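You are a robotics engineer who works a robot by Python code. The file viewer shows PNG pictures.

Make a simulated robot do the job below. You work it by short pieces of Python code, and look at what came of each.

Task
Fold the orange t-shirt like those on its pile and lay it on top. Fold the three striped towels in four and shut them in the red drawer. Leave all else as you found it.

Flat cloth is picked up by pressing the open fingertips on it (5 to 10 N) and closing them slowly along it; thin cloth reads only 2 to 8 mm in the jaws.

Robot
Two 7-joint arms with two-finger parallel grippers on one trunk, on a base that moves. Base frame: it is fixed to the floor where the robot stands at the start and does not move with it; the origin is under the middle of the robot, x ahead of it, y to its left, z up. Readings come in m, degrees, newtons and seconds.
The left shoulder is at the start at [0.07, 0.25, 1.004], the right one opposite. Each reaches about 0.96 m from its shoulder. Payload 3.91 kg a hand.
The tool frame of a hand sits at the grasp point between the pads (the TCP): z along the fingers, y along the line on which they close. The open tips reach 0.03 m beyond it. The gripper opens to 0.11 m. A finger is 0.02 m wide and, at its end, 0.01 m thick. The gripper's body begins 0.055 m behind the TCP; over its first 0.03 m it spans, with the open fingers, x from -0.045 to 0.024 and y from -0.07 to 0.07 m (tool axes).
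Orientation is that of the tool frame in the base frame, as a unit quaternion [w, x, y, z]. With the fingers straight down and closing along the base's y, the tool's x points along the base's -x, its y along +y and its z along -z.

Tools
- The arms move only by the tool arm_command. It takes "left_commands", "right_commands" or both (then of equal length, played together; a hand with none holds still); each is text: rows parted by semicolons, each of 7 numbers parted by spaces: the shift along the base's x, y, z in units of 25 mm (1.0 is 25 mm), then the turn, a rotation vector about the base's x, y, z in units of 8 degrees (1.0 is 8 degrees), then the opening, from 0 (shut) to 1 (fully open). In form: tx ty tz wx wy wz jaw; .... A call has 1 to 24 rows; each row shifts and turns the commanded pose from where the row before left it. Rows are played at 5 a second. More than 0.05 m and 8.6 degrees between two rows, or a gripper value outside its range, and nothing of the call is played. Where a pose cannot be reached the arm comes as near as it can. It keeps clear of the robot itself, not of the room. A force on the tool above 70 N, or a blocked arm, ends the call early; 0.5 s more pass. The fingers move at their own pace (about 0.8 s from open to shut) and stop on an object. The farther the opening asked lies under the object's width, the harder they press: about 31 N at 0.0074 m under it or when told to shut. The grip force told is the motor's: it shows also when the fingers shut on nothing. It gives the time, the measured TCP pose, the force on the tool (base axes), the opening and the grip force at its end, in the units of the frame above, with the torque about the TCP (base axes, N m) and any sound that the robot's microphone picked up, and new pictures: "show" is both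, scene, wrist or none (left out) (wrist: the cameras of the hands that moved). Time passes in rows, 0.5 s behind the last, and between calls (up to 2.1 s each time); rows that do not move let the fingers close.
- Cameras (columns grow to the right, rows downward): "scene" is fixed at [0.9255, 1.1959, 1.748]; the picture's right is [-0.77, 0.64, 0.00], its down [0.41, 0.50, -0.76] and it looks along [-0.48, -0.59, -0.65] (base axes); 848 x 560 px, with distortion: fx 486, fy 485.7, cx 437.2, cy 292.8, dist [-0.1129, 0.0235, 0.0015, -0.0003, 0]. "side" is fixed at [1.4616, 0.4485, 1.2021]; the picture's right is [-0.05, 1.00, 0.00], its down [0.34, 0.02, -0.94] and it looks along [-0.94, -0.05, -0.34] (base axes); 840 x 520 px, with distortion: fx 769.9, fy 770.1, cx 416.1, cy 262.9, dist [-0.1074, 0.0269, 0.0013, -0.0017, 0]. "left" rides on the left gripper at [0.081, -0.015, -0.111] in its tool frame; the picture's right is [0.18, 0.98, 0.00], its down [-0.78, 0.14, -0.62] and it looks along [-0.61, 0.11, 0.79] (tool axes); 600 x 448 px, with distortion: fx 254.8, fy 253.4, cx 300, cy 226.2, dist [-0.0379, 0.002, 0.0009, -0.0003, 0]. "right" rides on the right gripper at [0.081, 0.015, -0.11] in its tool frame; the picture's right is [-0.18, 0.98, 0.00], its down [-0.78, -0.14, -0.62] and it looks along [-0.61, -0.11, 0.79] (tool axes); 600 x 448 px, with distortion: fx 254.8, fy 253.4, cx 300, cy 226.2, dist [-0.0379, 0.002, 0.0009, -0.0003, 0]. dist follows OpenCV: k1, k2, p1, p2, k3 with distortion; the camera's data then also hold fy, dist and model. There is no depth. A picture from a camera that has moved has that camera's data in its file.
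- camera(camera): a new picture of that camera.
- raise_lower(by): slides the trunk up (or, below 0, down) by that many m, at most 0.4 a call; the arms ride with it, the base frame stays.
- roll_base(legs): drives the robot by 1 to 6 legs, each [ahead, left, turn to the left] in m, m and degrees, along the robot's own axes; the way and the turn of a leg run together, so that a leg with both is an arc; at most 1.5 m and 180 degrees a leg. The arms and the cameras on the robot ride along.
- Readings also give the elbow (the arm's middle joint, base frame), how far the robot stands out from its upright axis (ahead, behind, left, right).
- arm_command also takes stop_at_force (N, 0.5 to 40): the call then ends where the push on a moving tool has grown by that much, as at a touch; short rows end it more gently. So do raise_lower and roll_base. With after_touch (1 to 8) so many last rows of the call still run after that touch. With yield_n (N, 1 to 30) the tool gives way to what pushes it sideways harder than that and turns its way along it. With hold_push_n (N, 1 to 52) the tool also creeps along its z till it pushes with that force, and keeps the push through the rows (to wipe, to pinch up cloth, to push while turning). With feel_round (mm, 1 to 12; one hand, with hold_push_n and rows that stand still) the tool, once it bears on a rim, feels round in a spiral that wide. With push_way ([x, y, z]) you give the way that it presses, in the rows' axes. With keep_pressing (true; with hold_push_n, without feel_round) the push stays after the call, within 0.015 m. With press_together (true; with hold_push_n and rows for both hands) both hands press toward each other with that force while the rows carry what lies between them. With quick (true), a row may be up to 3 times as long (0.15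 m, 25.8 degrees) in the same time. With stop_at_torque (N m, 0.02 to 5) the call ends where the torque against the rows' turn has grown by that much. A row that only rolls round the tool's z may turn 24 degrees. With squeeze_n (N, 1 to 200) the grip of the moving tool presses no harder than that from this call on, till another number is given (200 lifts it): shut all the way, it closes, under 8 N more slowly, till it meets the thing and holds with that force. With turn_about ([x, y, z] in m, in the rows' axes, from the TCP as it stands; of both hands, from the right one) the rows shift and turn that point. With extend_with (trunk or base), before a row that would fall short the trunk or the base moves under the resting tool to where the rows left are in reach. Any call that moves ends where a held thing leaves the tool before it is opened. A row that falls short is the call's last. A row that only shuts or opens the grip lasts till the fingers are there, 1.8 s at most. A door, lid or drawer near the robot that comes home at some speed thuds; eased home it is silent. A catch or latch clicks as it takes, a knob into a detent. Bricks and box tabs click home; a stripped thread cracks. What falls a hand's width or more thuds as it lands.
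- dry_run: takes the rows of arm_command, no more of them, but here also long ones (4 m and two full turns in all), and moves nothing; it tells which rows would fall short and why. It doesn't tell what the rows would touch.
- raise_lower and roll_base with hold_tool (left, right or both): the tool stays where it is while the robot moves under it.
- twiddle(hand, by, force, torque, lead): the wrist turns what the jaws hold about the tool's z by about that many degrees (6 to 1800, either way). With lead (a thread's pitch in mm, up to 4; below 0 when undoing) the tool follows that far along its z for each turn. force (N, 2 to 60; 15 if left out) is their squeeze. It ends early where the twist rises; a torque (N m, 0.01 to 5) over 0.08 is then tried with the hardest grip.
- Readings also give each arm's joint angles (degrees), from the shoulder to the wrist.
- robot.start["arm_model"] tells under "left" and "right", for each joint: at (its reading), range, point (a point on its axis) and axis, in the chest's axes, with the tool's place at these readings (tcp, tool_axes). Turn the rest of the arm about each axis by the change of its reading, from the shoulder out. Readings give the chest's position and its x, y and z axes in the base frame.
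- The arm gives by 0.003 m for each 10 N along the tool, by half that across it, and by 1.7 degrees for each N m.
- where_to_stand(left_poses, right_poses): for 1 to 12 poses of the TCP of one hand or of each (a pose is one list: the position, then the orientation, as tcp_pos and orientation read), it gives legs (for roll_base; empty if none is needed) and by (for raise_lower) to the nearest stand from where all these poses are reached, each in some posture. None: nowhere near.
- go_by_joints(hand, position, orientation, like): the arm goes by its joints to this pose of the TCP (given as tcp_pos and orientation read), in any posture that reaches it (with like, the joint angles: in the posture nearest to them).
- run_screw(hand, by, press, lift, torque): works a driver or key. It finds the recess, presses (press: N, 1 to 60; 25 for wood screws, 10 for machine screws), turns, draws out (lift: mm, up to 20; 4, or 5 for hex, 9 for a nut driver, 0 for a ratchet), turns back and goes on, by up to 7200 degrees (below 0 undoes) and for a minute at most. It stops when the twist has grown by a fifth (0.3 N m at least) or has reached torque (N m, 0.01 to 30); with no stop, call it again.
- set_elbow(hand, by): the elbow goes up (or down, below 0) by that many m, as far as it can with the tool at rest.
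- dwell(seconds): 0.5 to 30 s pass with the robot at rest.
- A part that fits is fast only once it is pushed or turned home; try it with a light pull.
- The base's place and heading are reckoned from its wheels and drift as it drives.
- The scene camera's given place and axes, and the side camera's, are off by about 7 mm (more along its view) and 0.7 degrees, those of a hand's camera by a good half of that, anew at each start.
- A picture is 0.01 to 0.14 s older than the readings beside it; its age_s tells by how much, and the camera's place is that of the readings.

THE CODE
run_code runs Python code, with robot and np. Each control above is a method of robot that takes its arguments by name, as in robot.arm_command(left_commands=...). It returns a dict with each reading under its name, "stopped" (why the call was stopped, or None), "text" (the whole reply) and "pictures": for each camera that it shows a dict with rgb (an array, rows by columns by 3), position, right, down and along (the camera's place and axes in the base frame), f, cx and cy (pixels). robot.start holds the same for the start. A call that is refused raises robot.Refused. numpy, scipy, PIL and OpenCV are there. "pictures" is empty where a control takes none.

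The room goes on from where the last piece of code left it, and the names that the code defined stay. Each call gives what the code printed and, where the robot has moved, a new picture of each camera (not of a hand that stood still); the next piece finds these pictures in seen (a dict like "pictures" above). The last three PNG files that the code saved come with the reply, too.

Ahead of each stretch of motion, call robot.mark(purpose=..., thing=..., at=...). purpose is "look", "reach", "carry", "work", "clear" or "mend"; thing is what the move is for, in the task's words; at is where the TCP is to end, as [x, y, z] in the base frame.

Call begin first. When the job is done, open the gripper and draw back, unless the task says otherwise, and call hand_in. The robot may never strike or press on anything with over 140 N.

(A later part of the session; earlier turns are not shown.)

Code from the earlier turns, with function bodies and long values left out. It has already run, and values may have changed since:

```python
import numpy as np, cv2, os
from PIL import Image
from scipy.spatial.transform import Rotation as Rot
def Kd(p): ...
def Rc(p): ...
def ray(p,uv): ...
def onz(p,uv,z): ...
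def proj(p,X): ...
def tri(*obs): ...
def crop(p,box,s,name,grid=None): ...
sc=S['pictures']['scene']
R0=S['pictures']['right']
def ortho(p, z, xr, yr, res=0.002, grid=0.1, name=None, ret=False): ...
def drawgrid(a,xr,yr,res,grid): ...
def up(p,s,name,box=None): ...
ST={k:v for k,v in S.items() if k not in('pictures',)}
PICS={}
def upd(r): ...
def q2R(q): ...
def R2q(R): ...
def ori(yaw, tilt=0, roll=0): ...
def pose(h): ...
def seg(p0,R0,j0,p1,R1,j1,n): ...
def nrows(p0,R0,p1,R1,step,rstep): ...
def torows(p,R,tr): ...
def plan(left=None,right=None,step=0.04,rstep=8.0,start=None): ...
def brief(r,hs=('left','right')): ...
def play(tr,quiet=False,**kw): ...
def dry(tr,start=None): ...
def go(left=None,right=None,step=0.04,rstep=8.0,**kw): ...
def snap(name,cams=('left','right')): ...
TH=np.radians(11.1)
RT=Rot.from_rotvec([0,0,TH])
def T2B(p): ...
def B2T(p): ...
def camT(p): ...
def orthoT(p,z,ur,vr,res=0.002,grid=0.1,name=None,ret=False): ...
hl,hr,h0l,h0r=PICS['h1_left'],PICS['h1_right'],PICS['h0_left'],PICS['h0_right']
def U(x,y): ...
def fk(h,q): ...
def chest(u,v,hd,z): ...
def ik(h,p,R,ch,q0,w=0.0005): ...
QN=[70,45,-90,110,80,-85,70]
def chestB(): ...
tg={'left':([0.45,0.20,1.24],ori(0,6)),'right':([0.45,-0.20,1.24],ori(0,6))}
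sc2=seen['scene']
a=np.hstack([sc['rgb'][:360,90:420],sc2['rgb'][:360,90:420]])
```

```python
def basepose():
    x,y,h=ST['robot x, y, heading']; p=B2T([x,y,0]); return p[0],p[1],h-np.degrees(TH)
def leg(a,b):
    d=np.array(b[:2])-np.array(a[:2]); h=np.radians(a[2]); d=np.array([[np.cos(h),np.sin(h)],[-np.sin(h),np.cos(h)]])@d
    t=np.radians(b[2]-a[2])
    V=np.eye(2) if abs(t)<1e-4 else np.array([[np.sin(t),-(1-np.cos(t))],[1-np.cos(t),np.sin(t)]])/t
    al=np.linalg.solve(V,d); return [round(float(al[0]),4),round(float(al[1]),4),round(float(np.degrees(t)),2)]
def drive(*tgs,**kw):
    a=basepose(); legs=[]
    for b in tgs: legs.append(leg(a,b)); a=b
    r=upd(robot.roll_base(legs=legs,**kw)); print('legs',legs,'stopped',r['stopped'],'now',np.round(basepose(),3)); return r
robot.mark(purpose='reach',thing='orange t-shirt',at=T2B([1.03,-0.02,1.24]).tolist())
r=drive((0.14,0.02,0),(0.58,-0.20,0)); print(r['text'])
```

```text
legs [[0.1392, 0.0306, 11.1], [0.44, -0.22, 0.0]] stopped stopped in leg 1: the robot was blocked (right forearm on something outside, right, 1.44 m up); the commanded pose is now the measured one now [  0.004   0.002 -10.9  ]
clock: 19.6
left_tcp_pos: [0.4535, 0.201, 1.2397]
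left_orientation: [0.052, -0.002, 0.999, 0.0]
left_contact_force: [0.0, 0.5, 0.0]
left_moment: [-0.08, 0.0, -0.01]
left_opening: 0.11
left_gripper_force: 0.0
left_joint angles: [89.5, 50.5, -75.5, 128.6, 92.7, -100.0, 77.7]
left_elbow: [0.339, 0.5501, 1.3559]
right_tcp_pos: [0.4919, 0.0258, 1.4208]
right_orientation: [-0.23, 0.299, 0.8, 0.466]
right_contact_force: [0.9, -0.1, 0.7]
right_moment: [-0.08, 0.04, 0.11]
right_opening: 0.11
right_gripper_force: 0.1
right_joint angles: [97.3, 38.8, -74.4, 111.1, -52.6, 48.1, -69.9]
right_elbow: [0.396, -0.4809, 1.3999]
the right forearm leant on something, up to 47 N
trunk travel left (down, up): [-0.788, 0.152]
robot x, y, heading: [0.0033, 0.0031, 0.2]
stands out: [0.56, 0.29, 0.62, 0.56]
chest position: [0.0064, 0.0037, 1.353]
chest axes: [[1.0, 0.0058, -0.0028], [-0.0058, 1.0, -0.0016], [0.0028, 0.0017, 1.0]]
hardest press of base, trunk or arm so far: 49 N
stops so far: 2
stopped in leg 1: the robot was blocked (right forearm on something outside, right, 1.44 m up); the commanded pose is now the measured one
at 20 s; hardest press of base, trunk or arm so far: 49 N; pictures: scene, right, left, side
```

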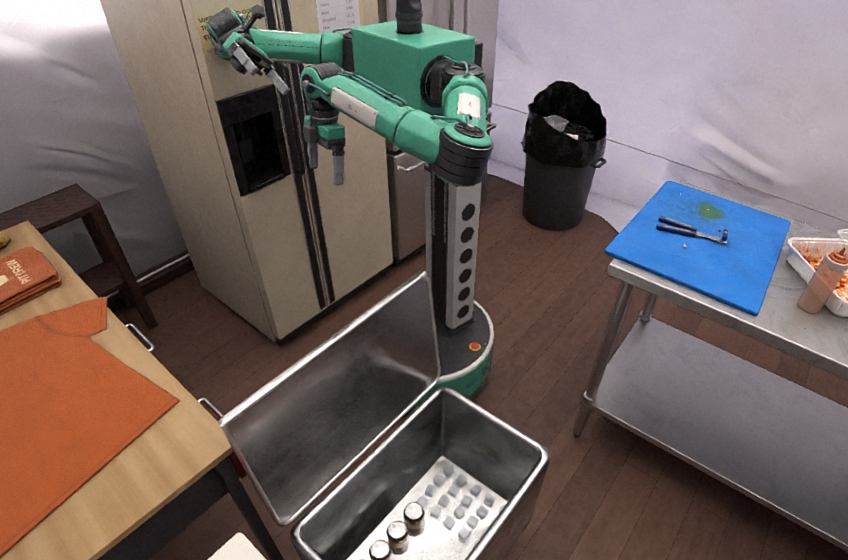

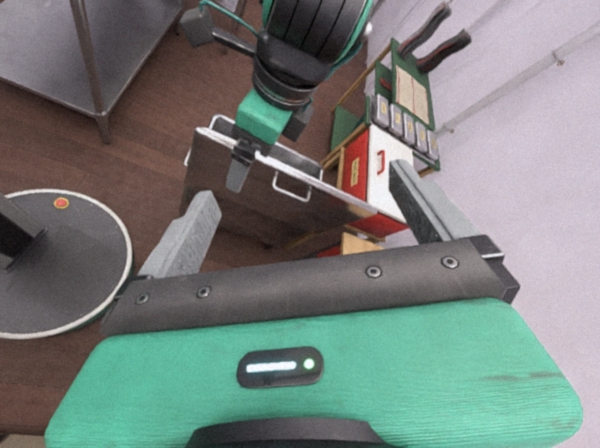

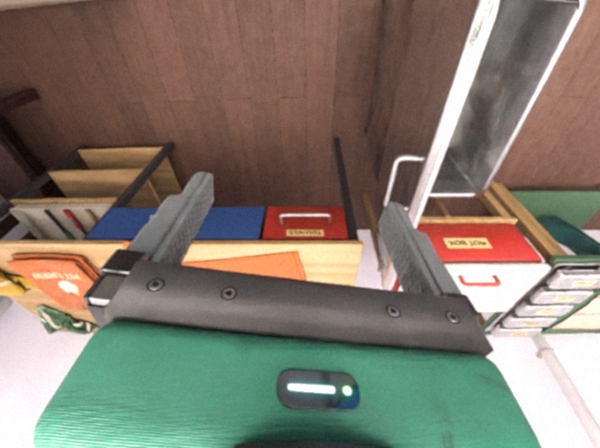

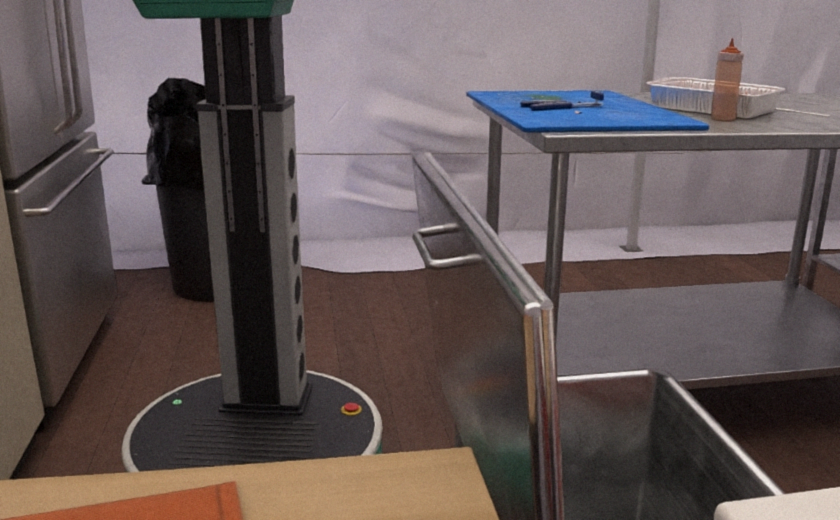

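```python
print('cooler foot',B2T(onz(h0l,U(510,790),0.0)),B2T(onz(h0l,U(515,520),0.0)),B2T(ST['right_elbow']))
robot.mark(purpose='mend',thing='right arm off the fridge',at=T2B([0.49,-0.02,1.42]).tolist())
b=basepose()
r=drive((b[0]-0.005,b[1]+0.05,b[2]))
print(B2T(ST['right_elbow']),ST['chest axes'])
if not r['stopped']:
    robot.mark(purpose='reach',thing='orange t-shirt',at=T2B([1.03,0.0,1.24]).tolist())
    r=drive((0.14,0.02,0),(0.58,-0.20,0))
print(r['text'])
```

```text
cooler foot [0.4308 0.4114 0.    ] [1.1014 0.4548 0.    ] [ 0.296  -0.5481  1.3999]
legs [[-0.0144, 0.0482, 0.0]] stopped None now [ -0.002   0.051 -10.8  ]
[ 0.2907 -0.4984  1.4   ] [[1.0, 0.0056, -0.0036], [-0.0056, 1.0, -0.0012], [0.0036, 0.0012, 1.0]]
legs [[0.1448, -0.0174, 10.8], [0.44, -0.22, 0.0]] stopped None now [ 0.585 -0.201  0.   ]
clock: 25.3
left_tcp_pos: [1.0198, 0.1943, 1.2395]
left_orientation: [0.049, -0.096, 0.994, 0.006]
left_contact_force: [0.2, 0.5, -0.2]
left_moment: [-0.07, 0.01, 0.0]
left_opening: 0.11
left_gripper_force: 0.0
left_joint angles: [89.6, 50.6, -75.4, 129.0, 92.8, -100.1, 78.0]
left_elbow: [0.8382, 0.5179, 1.3561]
right_tcp_pos: [1.0909, 0.0288, 1.4201]
right_orientation: [-0.273, 0.223, 0.824, 0.444]
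right_contact_force: [1.3, 0.6, 0.4]
right_moment: [-0.09, 0.06, 0.15]
right_opening: 0.11
right_gripper_force: 0.0
right_joint angles: [97.5, 38.9, -74.3, 111.4, -52.6, 47.9, -69.7]
right_elbow: [1.088, -0.485, 1.401]
trunk travel left (down, up): [-0.788, 0.152]
robot x, y, heading: [0.6123, -0.0849, 11.1]
stands out: [0.57, 0.29, 0.62, 0.56]
chest position: [0.62, -0.0828, 1.3528]
chest axes: [[0.9812, 0.1928, -0.0064], [-0.1928, 0.9812, 0.0009], [0.0065, 0.0004, 1.0]]
hardest press of base, trunk or arm so far: 49 N
stops so far: 2
at 25 s; hardest press of base, trunk or arm so far: 49 N; pictures: scene, right, left, side
```

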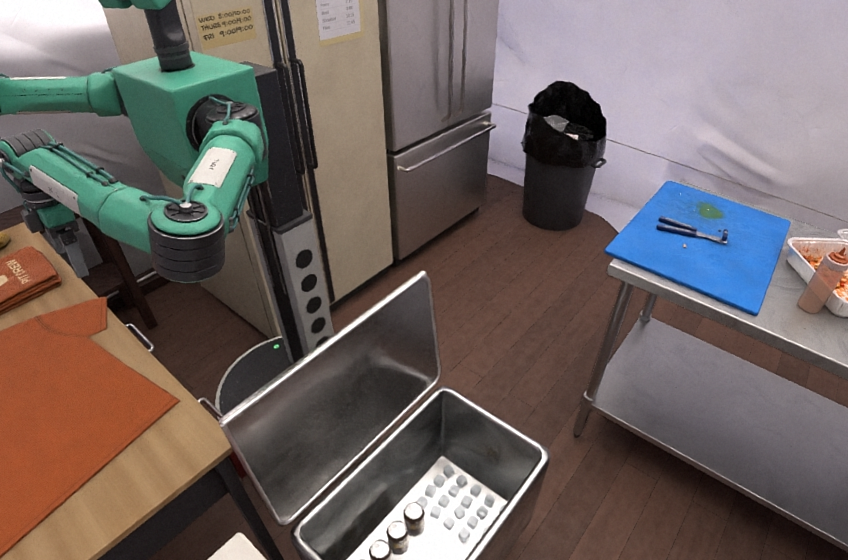

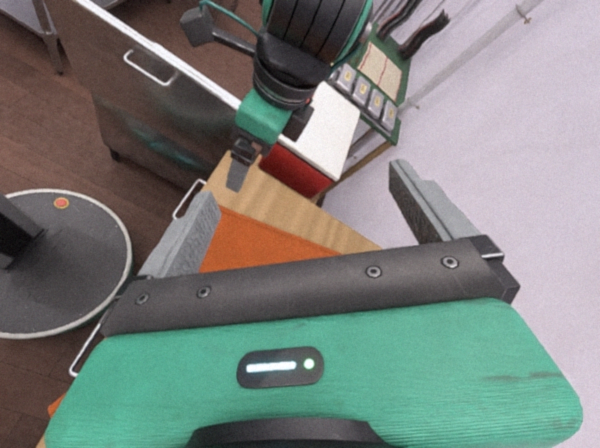

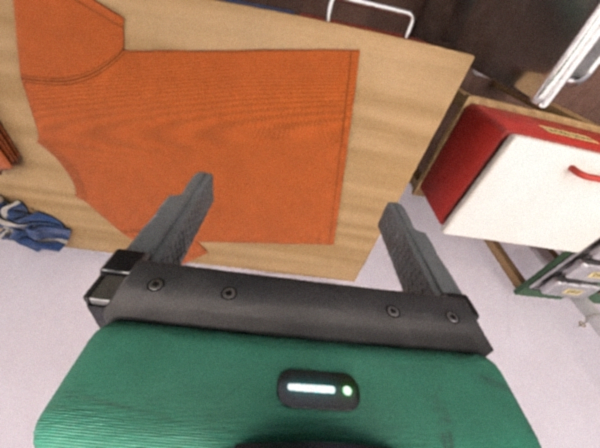

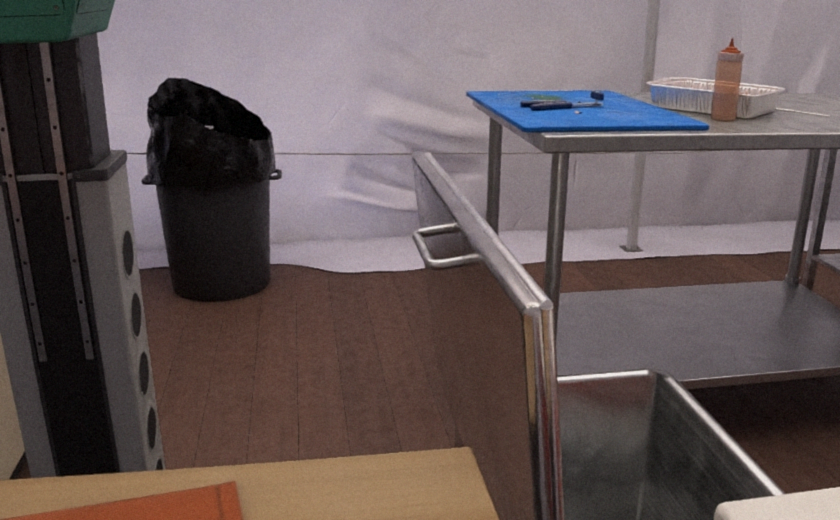

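```python
PICS['h2_left']=seen['left']
def oT(yaw,tilt=0,roll=0): return RT*ori(yaw,tilt,roll)
def chestT():
    c=chestB(); return B2T(c[0]),RT.inv().as_matrix()@c[1]
def armpts(h,q,ch=None):
    ch=ch or chestT(); p,R,pts=fk(h,q); P=np.vstack([pts[1],pts[3],pts[5],p,p+R@np.array([.09,0,-.115])]); return P@ch[1].T+ch[0]
print(armpts('left',ST['left_joint angles']))
pt=[1.06,-0.52,1.24]
q,e,er,el=ik('right',pt,ori(0,6),chestT(),[85,50,-85,115,80,-85,70]); print(q.round(0),e,el)
q0=np.array(ST['right_joint angles'])
for s in np.linspace(0,1,9):
    P=armpts('right',q0+(q-q0)*s); print(round(s,2),P[1:].round(2).tolist())
orthoT(PICS['h2_left'],0.82,(0.85,1.75),(-0.9,0.4),0.0012,0.1,'c1.png')
```

```text
[[ 0.659   0.0483  1.3535]
 [ 0.9277  0.3452  1.3566]
 [ 1.015  -0.0072  1.4307]
 [ 1.0347 -0.0065  1.2417]
 [ 0.9333 -0.0067  1.3468]]
[ 99.  68. -87. 125.  94. -94.  56.] 5.263322648748283e-07 [ 0.8231 -0.8161  1.3789]
0.0 [[0.98, -0.69, 1.4], [1.09, -0.35, 1.51], [1.07, -0.18, 1.42], [1.02, -0.26, 1.53]]
0.12 [[0.96, -0.71, 1.4], [1.09, -0.37, 1.5], [1.08, -0.19, 1.48], [1.06, -0.29, 1.58]]
0.25 [[0.95, -0.73, 1.4], [1.08, -0.4, 1.49], [1.11, -0.21, 1.52], [1.13, -0.34, 1.58]]
0.38 [[0.93, -0.75, 1.39], [1.08, -0.42, 1.48], [1.16, -0.25, 1.52], [1.18, -0.4, 1.54]]
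0.5 [[0.91, -0.76, 1.39], [1.07, -0.44, 1.47], [1.21, -0.31, 1.49], [1.19, -0.45, 1.47]]
0.62 [[0.89, -0.78, 1.39], [1.07, -0.46, 1.46], [1.23, -0.37, 1.43], [1.16, -0.49, 1.39]]
0.75 [[0.87, -0.79, 1.39], [1.06, -0.48, 1.45], [1.21, -0.43, 1.35], [1.09, -0.51, 1.34]]
0.88 [[0.85, -0.8, 1.38], [1.05, -0.5, 1.44], [1.15, -0.48, 1.28], [1.02, -0.52, 1.33]]
1.0 [[0.82, -0.82, 1.38], [1.04, -0.52, 1.43], [1.06, -0.52, 1.24], [0.96, -0.52, 1.34]]
at 25 s; hardest press of base, trunk or arm so far: 49 N; pictures: c1.png
```

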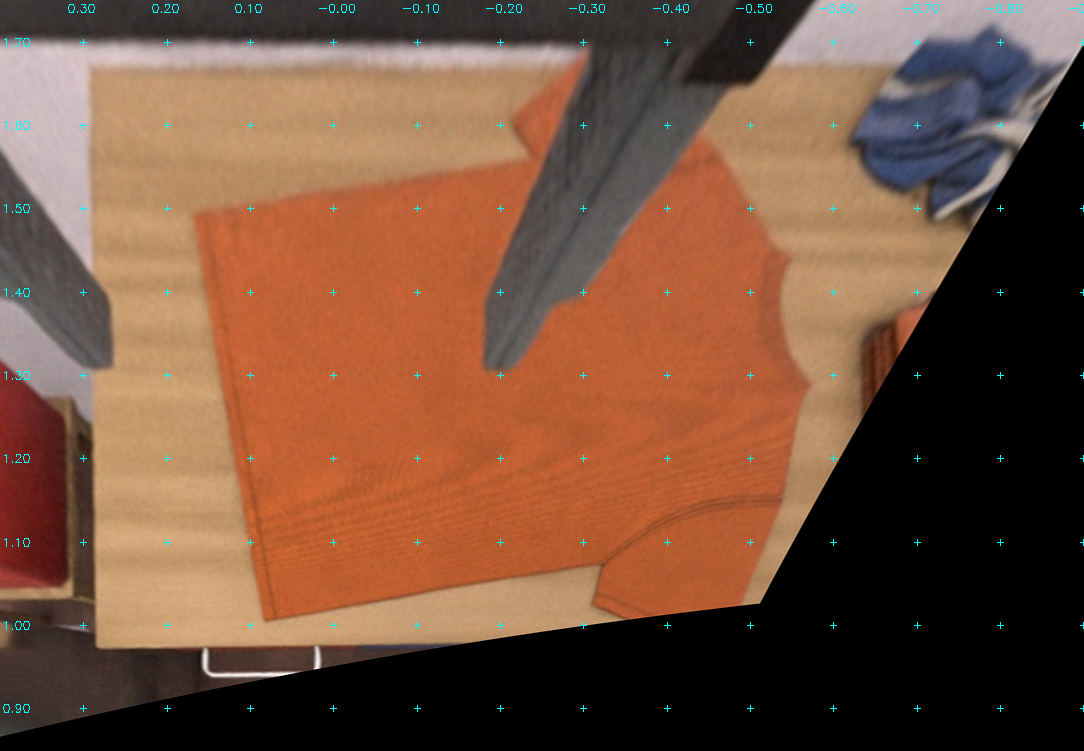

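```python
robot.mark(purpose='reach',thing='orange t-shirt',at=T2B(pt).tolist())
r=upd(robot.go_by_joints(hand='right',position=T2B(pt).tolist(),orientation=R2q(oT(0,6)),like=[float(x) for x in q])); brief(r)
snap('h3')
orthoT(PICS['h3_right'],0.82,(0.85,1.75),(-1.25,0.2),0.0012,0.1,'c1.png')
up(PICS['h3_right'],4,'c2.png',(0,0,300,260))
```

```text
t=29.6 stopped=None
  left: p=[1.0172, 0.1944, 1.2398] F=[0.0, 0.3, 0.0] open=0.11 grip=0.0 elbow=[0.8382, 0.5179, 1.3561] q=[89.4, 50.5, -75.5, 128.6, 92.6, -100.0, 77.7]
  right: p=[1.1405, -0.3064, 1.2399] F=[-0.2, 0.2, 0.2] open=0.11 grip=0.0 elbow=[0.9601, -0.6409, 1.3719] q=[95.5, 68.4, -83.2, 124.1, 93.4, -95.3, 56.0]
at 30 s; hardest press of base, trunk or arm so far: 49 N; pictures: scene, right, side, c1.png, c2.png
```

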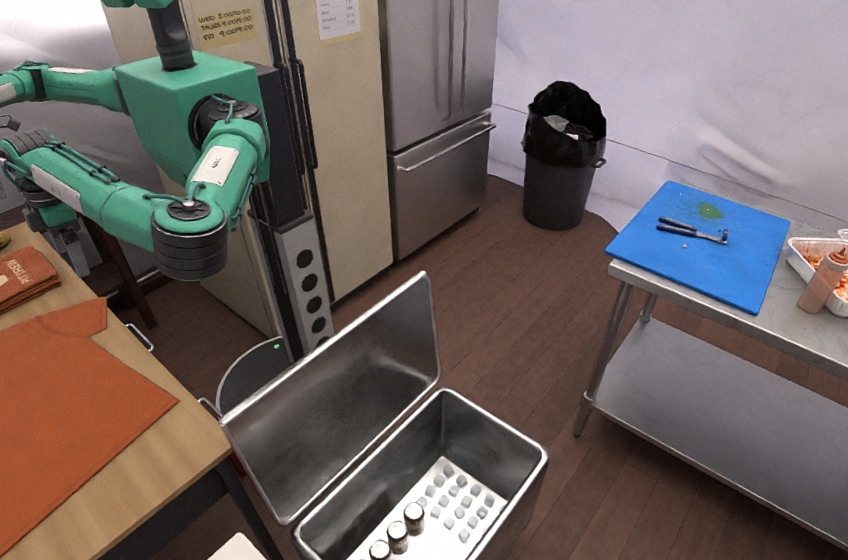

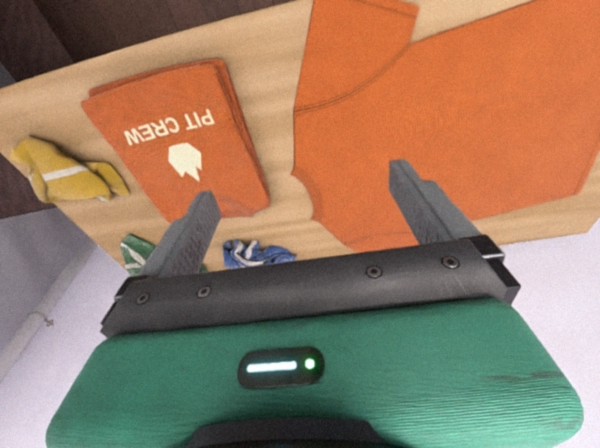

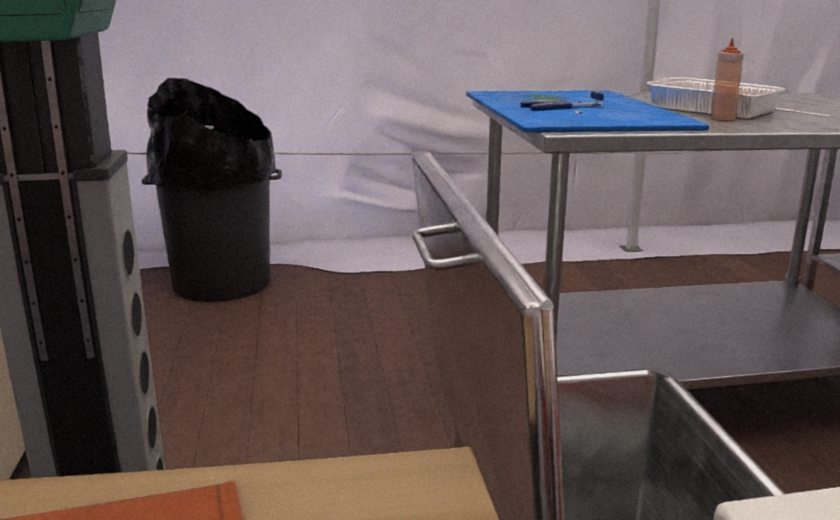

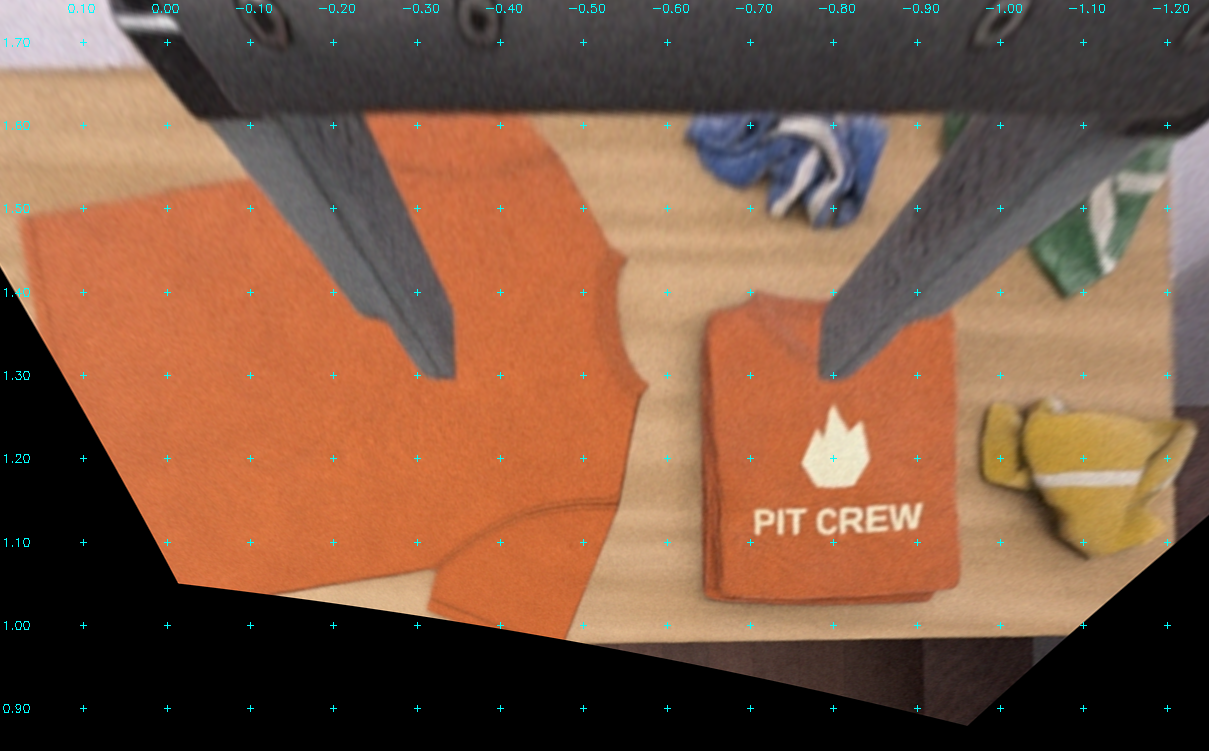

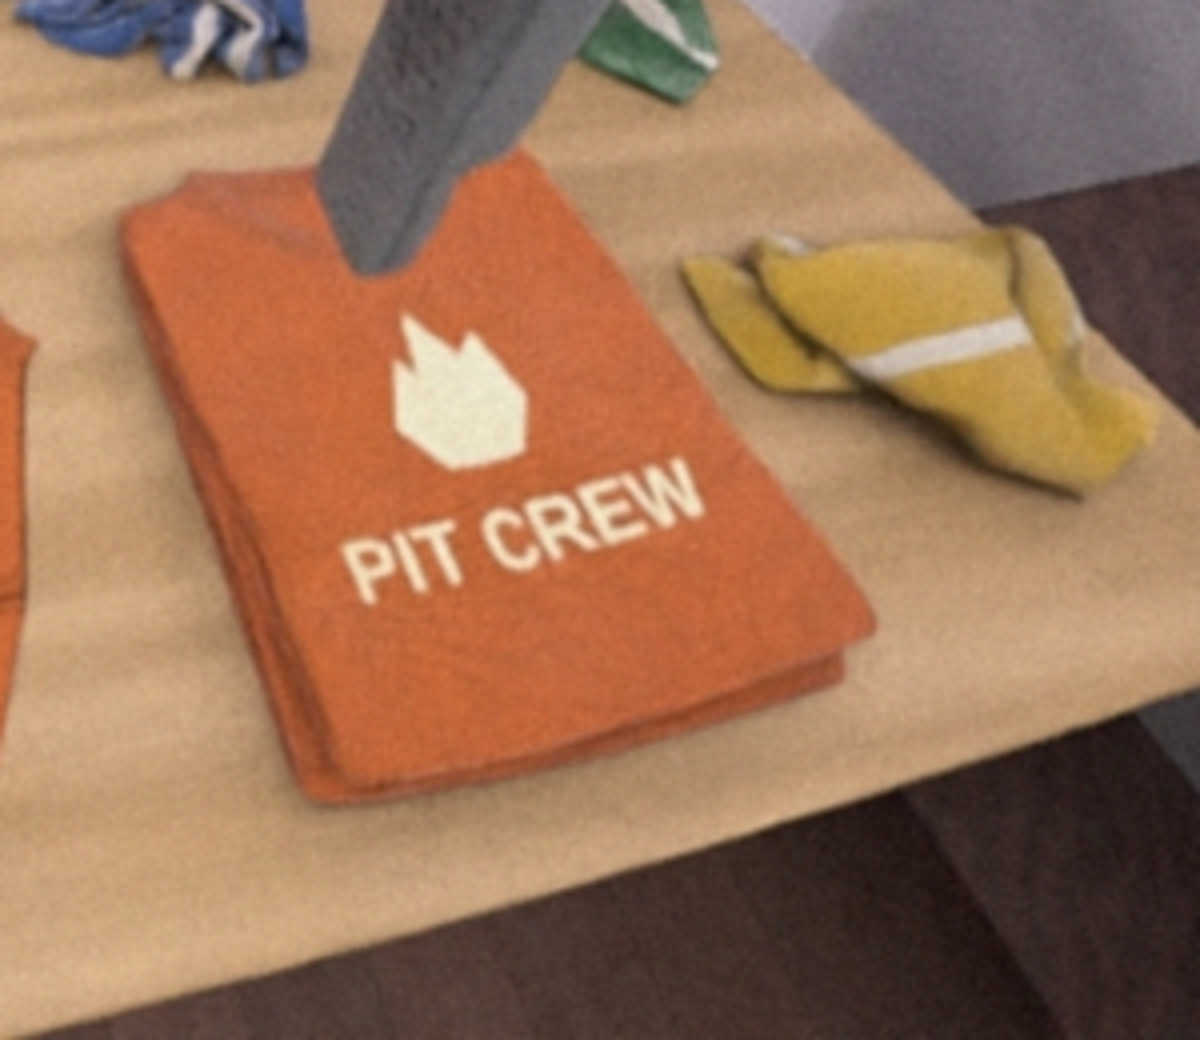

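```python
h3r=PICS['h3_right']; h2l=PICS['h2_left']
crop(hr,(135,145,255,215),9,'c1.png',10)
crop(h3r,(70,45,280,230),5,'c2.png',10)
crop(h3r,(280,0,440,130),5,'c3.png',10)
```

```text
at 30 s; hardest press of base, trunk or arm so far: 49 N; pictures: c1.png, c2.png, c3.png
```

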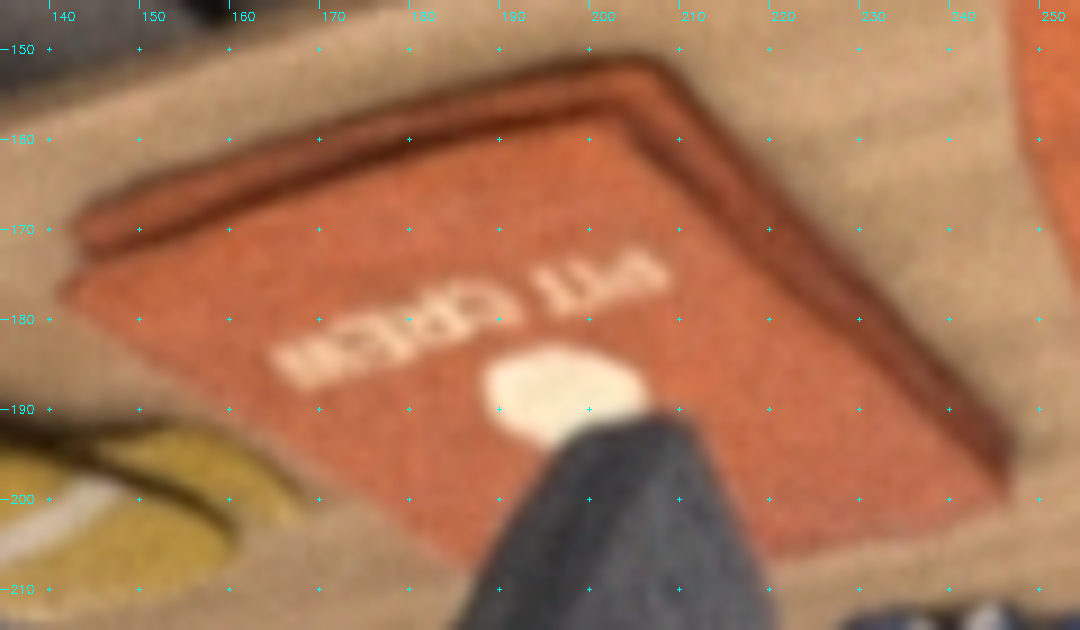

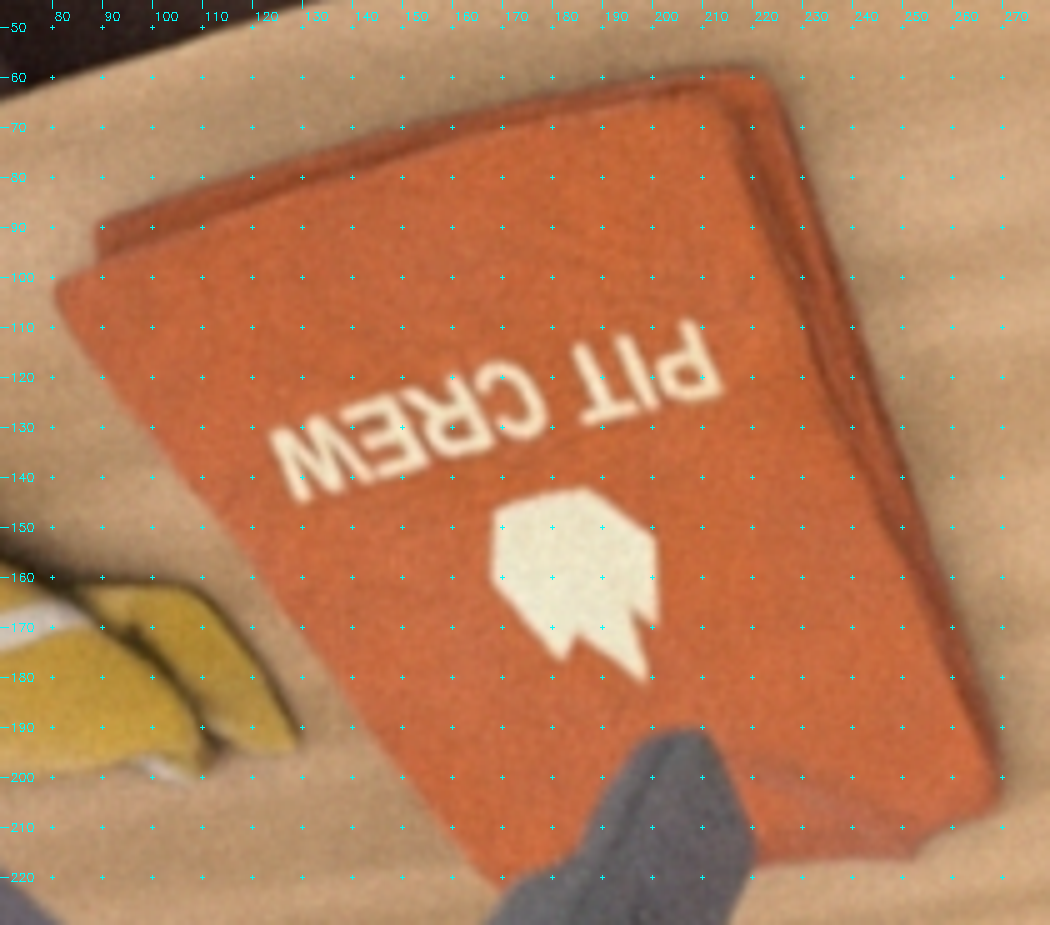

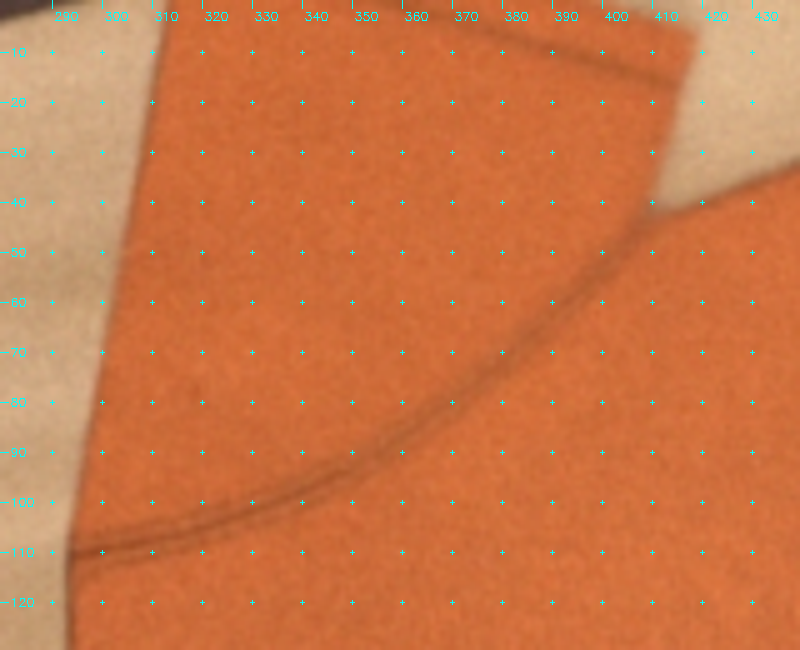

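```python
for nm,obs in {'P':[(hr,(209,176)),(h3r,(214,123))],'W':[(hr,(164.5,184)),(h3r,(124,131))],'corner':[(hr,(141.5,177)),(h3r,(80.5,103))],'corner2':[(hr,(203,158)),(h3r,(213,64))],'c3':[(hr,(246.5,199)),(h3r,(269.5,204))],
   'armpit':[(h3r,(409,43)),(h2l,(124,51))],'neck':[(h3r,(291,174)),(h2l,(38,141))]}.items():
    X,e=tri(*obs); print(nm,B2T(X),e)
orthoT(h3r,0.857,(0.95,1.45),(-1.05,-0.55),0.0006,0.05,'c1.png')
ZT=0.822
O=np.array([1.250,0.125]); AX=np.array([0.164,-0.9865]); BX=np.array([0.9865,0.164])
def sh(a,b,z): p=O+a*AX+b*BX; return np.array([p[0],p[1],z])
def lean(R,dirdeg,ang):
    # lean the fingers toward the horizontal direction dirdeg (table frame)
    d=np.radians(dirdeg); ax=np.array([np.sin(d),-np.cos(d),0]); return Rot.from_rotvec(ax*np.radians(ang))*R
def tcp(tip,R): return np.array(tip,float)-0.03*R.apply([0,0,1])
def foldpath(t0,t1,y0,y1,backdir,leanend,H,n,lean0=0):
    out=[]
    for k in range(1,n+1):
        s=k/n; th=np.pi*s; f=(1-np.cos(th))/2
        tip=np.array(t0)+(np.array(t1)-np.array(t0))*f; tip[2]+=H*np.sin(th)
        g=np.clip((s-0.45)/0.5,0,1)
        R=lean(ori(y0+(y1-y0)*s),backdir,lean0*(1-min(1,2*s))+leanend*g)
        out.append((tcp(tip,R),R))
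    return out
def chk(h,path,ch,q=None,every=3):
    q=q if q is not None else ST[h+'_joint angles']
    for i,w in enumerate(path):
        if i%every and i!=len(path)-1: continue
        q,e,er,el=ik(h,w[0],w[1],ch,q); print(' ',h,i,np.round(w[0],3),'err',round(e,3),round(er,1),q.round(0),el.round(2))
    return q
BF=0.137
pl=foldpath(sh(0.044,-0.2035,ZT+.003),sh(0.044,-2*BF+0.2035,ZT+.018),-125.5,-35.5,234.5,30,0.05,16)
pr=foldpath(sh(0.52,-0.29,ZT+.003),sh(0.52,-2*BF+0.29,ZT+.02),99.5,99.5,189.5,30,0.115,16)
ch=chest(0.71,-0.2,0,1.27)
chk('left',pl,ch);chk('right',pr,ch)
```

```text
P [ 1.1279 -0.6959  0.8504] [0.002, 0.002]
W [ 1.1071 -0.8774  0.8506] [0.0023, 0.0023]
corner [ 1.0429 -0.9257  0.8468] [0.0014, 0.0014]
corner2 [ 1.0333 -0.6581  0.8489] [0.0018, 0.0018]
c3 [ 1.3447 -0.6454  0.8463] [0.0041, 0.0041]
armpit [ 1.0717 -0.3225  0.8186] [0.0035, 0.0035]
neck [ 1.2914 -0.5764  0.8144] [0.0006, 0.0006]
  left 0 [1.058 0.048 0.865] err 0.0 0.0 [  74.   58. -115.  132.   56.  -68.  -38.] [1.   0.38 1.2 ]
  left 3 [1.076 0.051 0.893] err 0.0 0.0 [  75.   60. -110.  132.   61.  -72.  -25.] [0.99 0.39 1.21]
  left 6 [1.109 0.057 0.91 ] err 0.0 0.0 [  76.   60. -105.  129.   66.  -73.  -13.] [0.99 0.39 1.21]
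  left 9 [1.15  0.068 0.911] err 0.0 0.0 [  76.   61. -102.  119.   82.  -68.  -12.] [0.98 0.39 1.22]
  left 12 [1.183 0.077 0.894] err 0.0 0.0 [ 72.  60. -99. 106.  97. -66. -11.] [0.99 0.39 1.2 ]
  left 15 [1.196 0.082 0.866] err 0.0 0.0 [ 66.  58. -95.  97. 106. -67.  -5.] [0.99 0.38 1.18]
  right 0 [ 1.052 -0.435  0.878] err 0.0 0.0 [  74.   58. -114.  134.   57.  -71.  -16.] [ 1.   -0.78  1.2 ]
  right 3 [ 1.093 -0.428  0.939] err 0.0 0.0 [  78.   58. -104.  133.   68.  -77.  -21.] [ 1.   -0.78  1.22]
  right 6 [ 1.171 -0.415  0.975] err 0.0 0.0 [ 80.  53. -97. 123.  77. -81. -28.] [ 1.03 -0.75  1.22]
  right 9 [ 1.263 -0.4    0.972] err 0.0 0.0 [ 81.  41. -95.  99.  90. -88. -42.] [ 1.09 -0.7   1.22]
  right 12 [ 1.337 -0.388  0.932] err 0.0 0.0 [ 78.  28. -95.  71.  96. -95. -56.] [ 1.14 -0.62  1.2 ]
  right 15 [ 1.366 -0.383  0.868] err 0.0 0.0 [ 73.  16. -98.  46.  98. -98. -68.] [ 1.15 -0.54  1.16]
at 30 s; hardest press of base, trunk or arm so far: 49 N; pictures: c1.png
```

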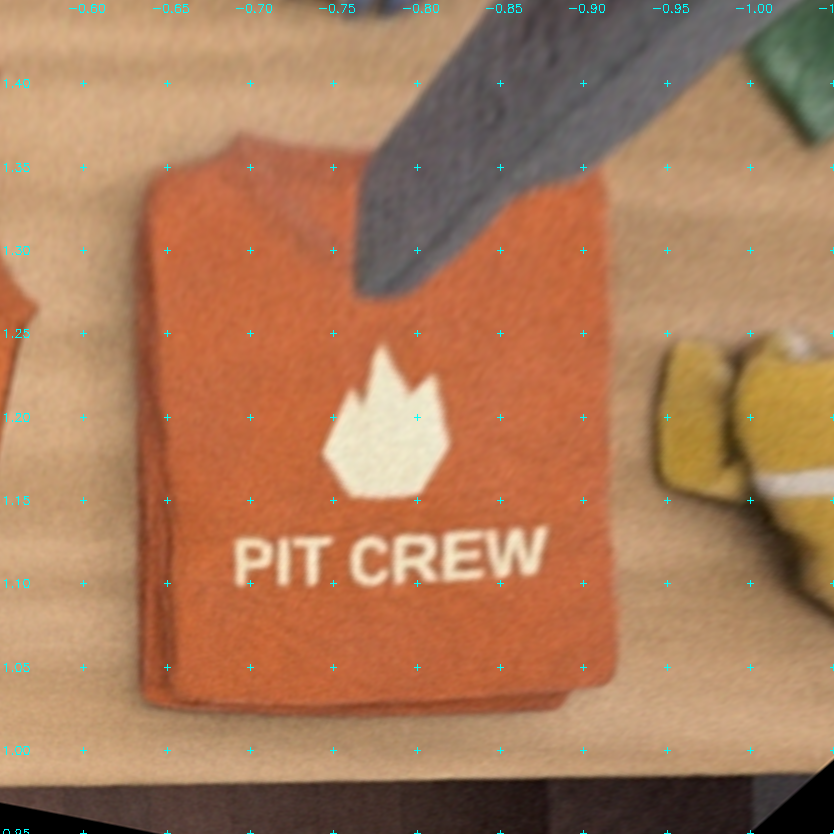

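```python
def wT(ws):
    if ws is None: return None
    out=[]
    for w in ws:
        w=list(w)+[None]*(3-len(w))
        out.append((None if w[0] is None else T2B(w[0]), None if w[1] is None else RT*w[1], w[2]))
    return out
def goT(left=None,right=None,**kw): return go(wT(left),wT(right),**kw)
def dryT(left=None,right=None,step=0.04,rstep=8.0): 
    tr=plan(wT(left),wT(right),step,rstep)
    N=len(next(iter(tr.values())))
    if N>24:
        idx=np.unique(np.linspace(0,N-1,24).round().astype(int)); tr={h:[tr[h][i] for i in idx] for h in tr}
    return dry(tr)
def pT(h): p,R=pose(h); return B2T(p),RT.inv()*R
def mark(purpose,thing,atT): robot.mark(purpose=purpose,thing=thing,at=[round(float(x),3) for x in T2B(atT)])
ZT=0.818
gl=sh(0.044-0.025*0.707,-0.2035-0.025*0.707,0.93); gr=sh(0.52,-0.32,0.93)
mark('reach','orange t-shirt',gl)
drive((0.71,-0.2,0))
r=upd(robot.raise_lower(by=-0.08))
L=[(gl,ori(-125.5),0.05/0.11)]; Rr=[(gr,ori(99.5),0.06/0.11)]
d=dryT(L,Rr)
if 'every row' in d['text']:
    goT(L,Rr)
    snap('h4')
    orthoT(PICS['h4_left'],ZT,(0.9,1.25),(-0.15,0.2),0.0005,0.05,'c1.png')
    orthoT(PICS['h4_right'],ZT,(0.9,1.25),(-0.6,-0.2),0.0005,0.05,'c2.png')
```

```text
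legs [[0.1281, 0.0007, 0.1]] stopped None now [ 0.715 -0.198  0.3  ]
every row is in reach
t=37.4 stopped=None
  left: p=[1.0035, 0.2645, 0.9294] F=[0.5, 0.2, 0.5] open=0.05 grip=0.1 elbow=[0.8371, 0.586, 1.202] q=[65.5, 67.8, -97.6, 141.2, 60.0, -78.8, -48.5]
  right: p=[1.0861, -0.2348, 0.9303] F=[-0.6, 0.4, 0.1] open=0.06 grip=0.0 elbow=[1.1039, -0.5951, 1.206] q=[71.5, 63.1, -105.8, 143.3, 58.6, -78.4, -14.6]
  err left [-0.0012  0.0034 -0.0006] 0.1
  err right [0.0008 0.0011 0.0003] 0.3
at 37 s; hardest press of base, trunk or arm so far: 49 N; pictures: scene, right, left, side, c1.png, c2.png
```

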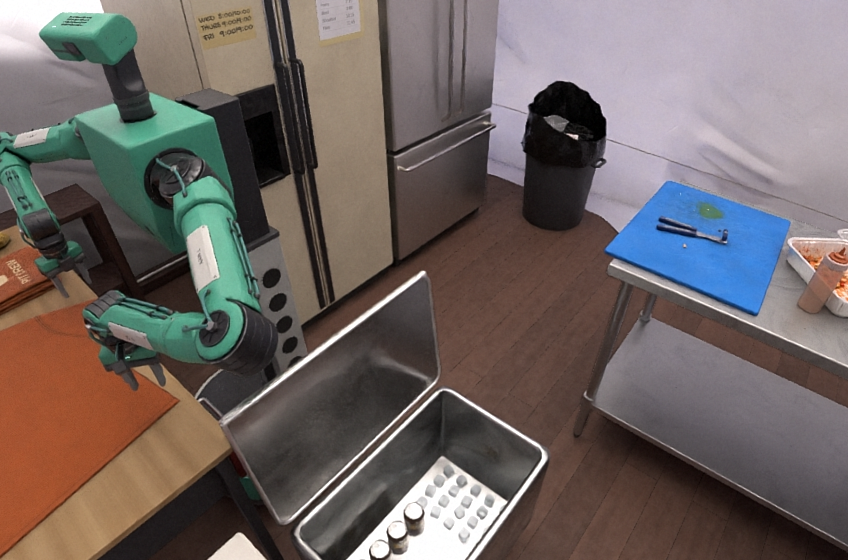

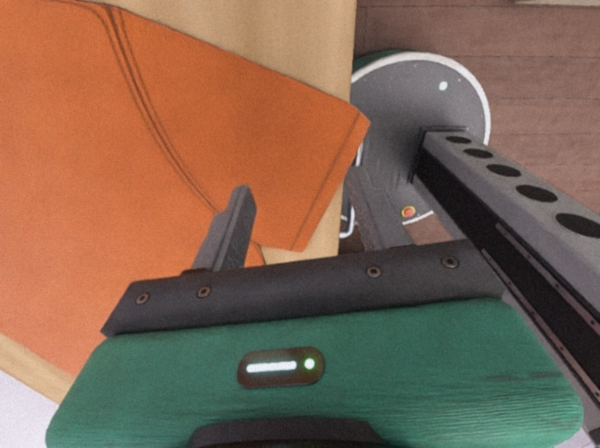

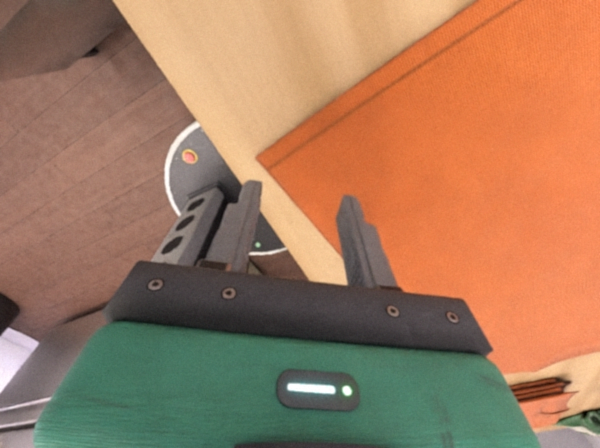

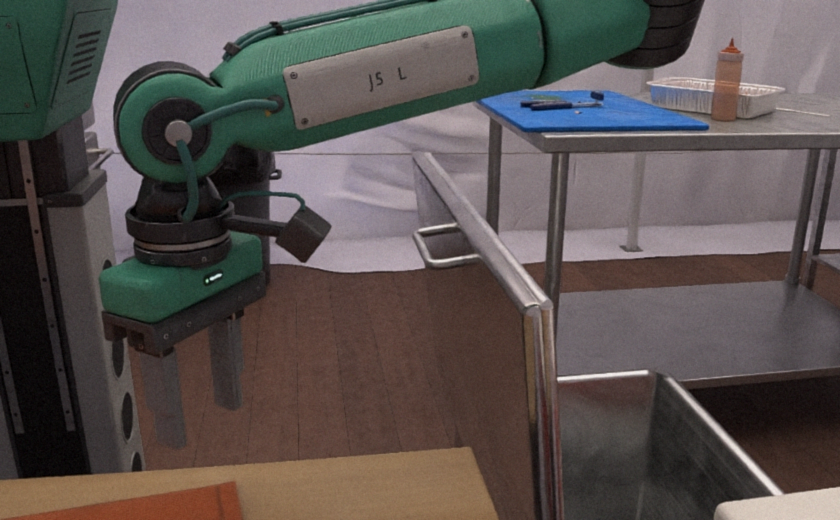

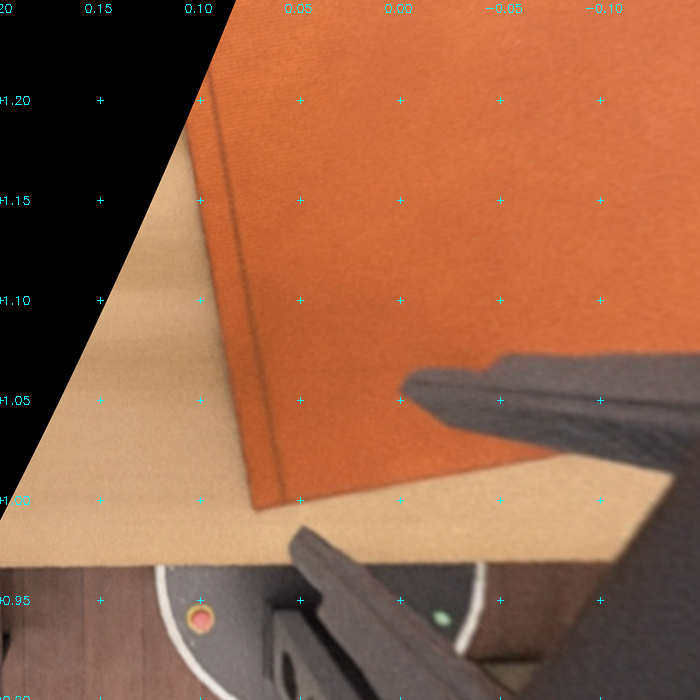

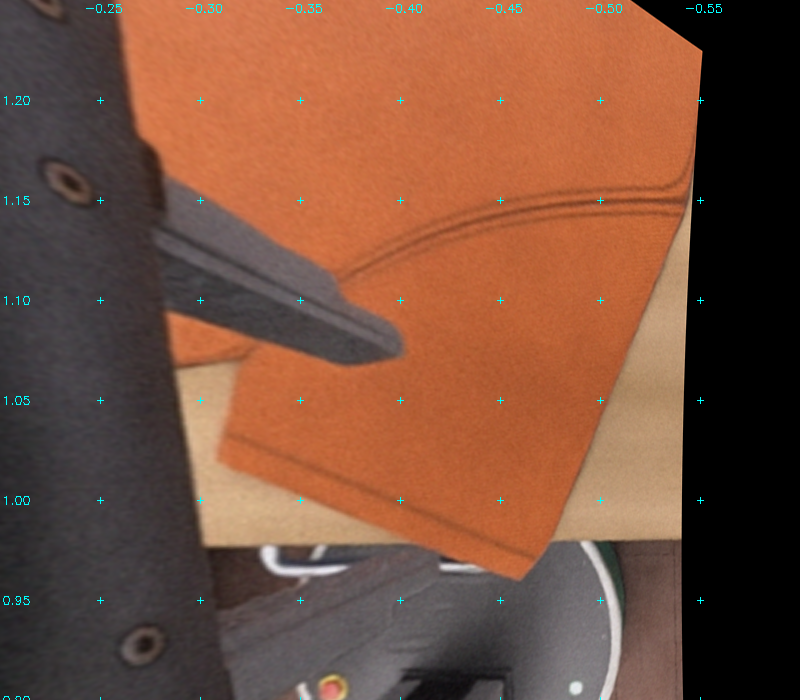

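```python
CAMT={}
def camtool(h,pic):
    p,R=pose(h); q=dict(pic); q['position']=R.inv().apply(pic['position']-p)
    for k in('right','down','along'): q[k]=R.inv().apply(pic[k])
    return q
for h in('left','right'): CAMT[h]=camtool(h,PICS['h4_'+h]); print({k:CAMT[h][k] for k in('position','right','down','along')})
def tipsview(h,pic,op,box,s):
    a=np.array(Image.fromarray(pic['rgb']).crop(box).resize((int((box[2]-box[0])*s),int((box[3]-box[1])*s)),Image.BICUBIC)).copy()
    for sg in(1,-1):
        P=np.array([[x,sg*(op/2+dy),0.03] for x,dy in((.01,0),(.01,.01),(-.01,.01),(-.01,0))]); uv=proj(CAMT[h],P)
        uv=(uv+.5-box[:2])*s
        for k in uv: cv2.circle(a,(int(k[0]),int(k[1])),3,(0,255,0),1)
    return a
box=(180,145,420,230)
Image.fromarray(np.vstack([tipsview('left',PICS['h4_left'],.05,box,5),tipsview('left',PICS['h1_left'],.11,box,5)])).save('c1.png')
Image.fromarray(np.vstack([tipsview('right',PICS['h4_right'],.06,box,5),tipsview('right',PICS['h3_right'],.11,box,5)])).save('c2.png')
```

```text
{'position': array([ 0.0805, -0.0133, -0.1107]), 'right': array([ 0.1774,  0.9841, -0.0006]), 'down': array([-0.7759,  0.1395, -0.6153]), 'along': array([-0.6055,  0.1097,  0.7883])}
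{'position': array([ 0.0811,  0.0148, -0.1112]), 'right': array([-0.1775,  0.984 , -0.0002]), 'down': array([-0.7764, -0.1402, -0.6144]), 'along': array([-0.6047, -0.1088,  0.7889])}
at 37 s; hardest press of base, trunk or arm so far: 49 N; pictures: c1.png, c2.png
```

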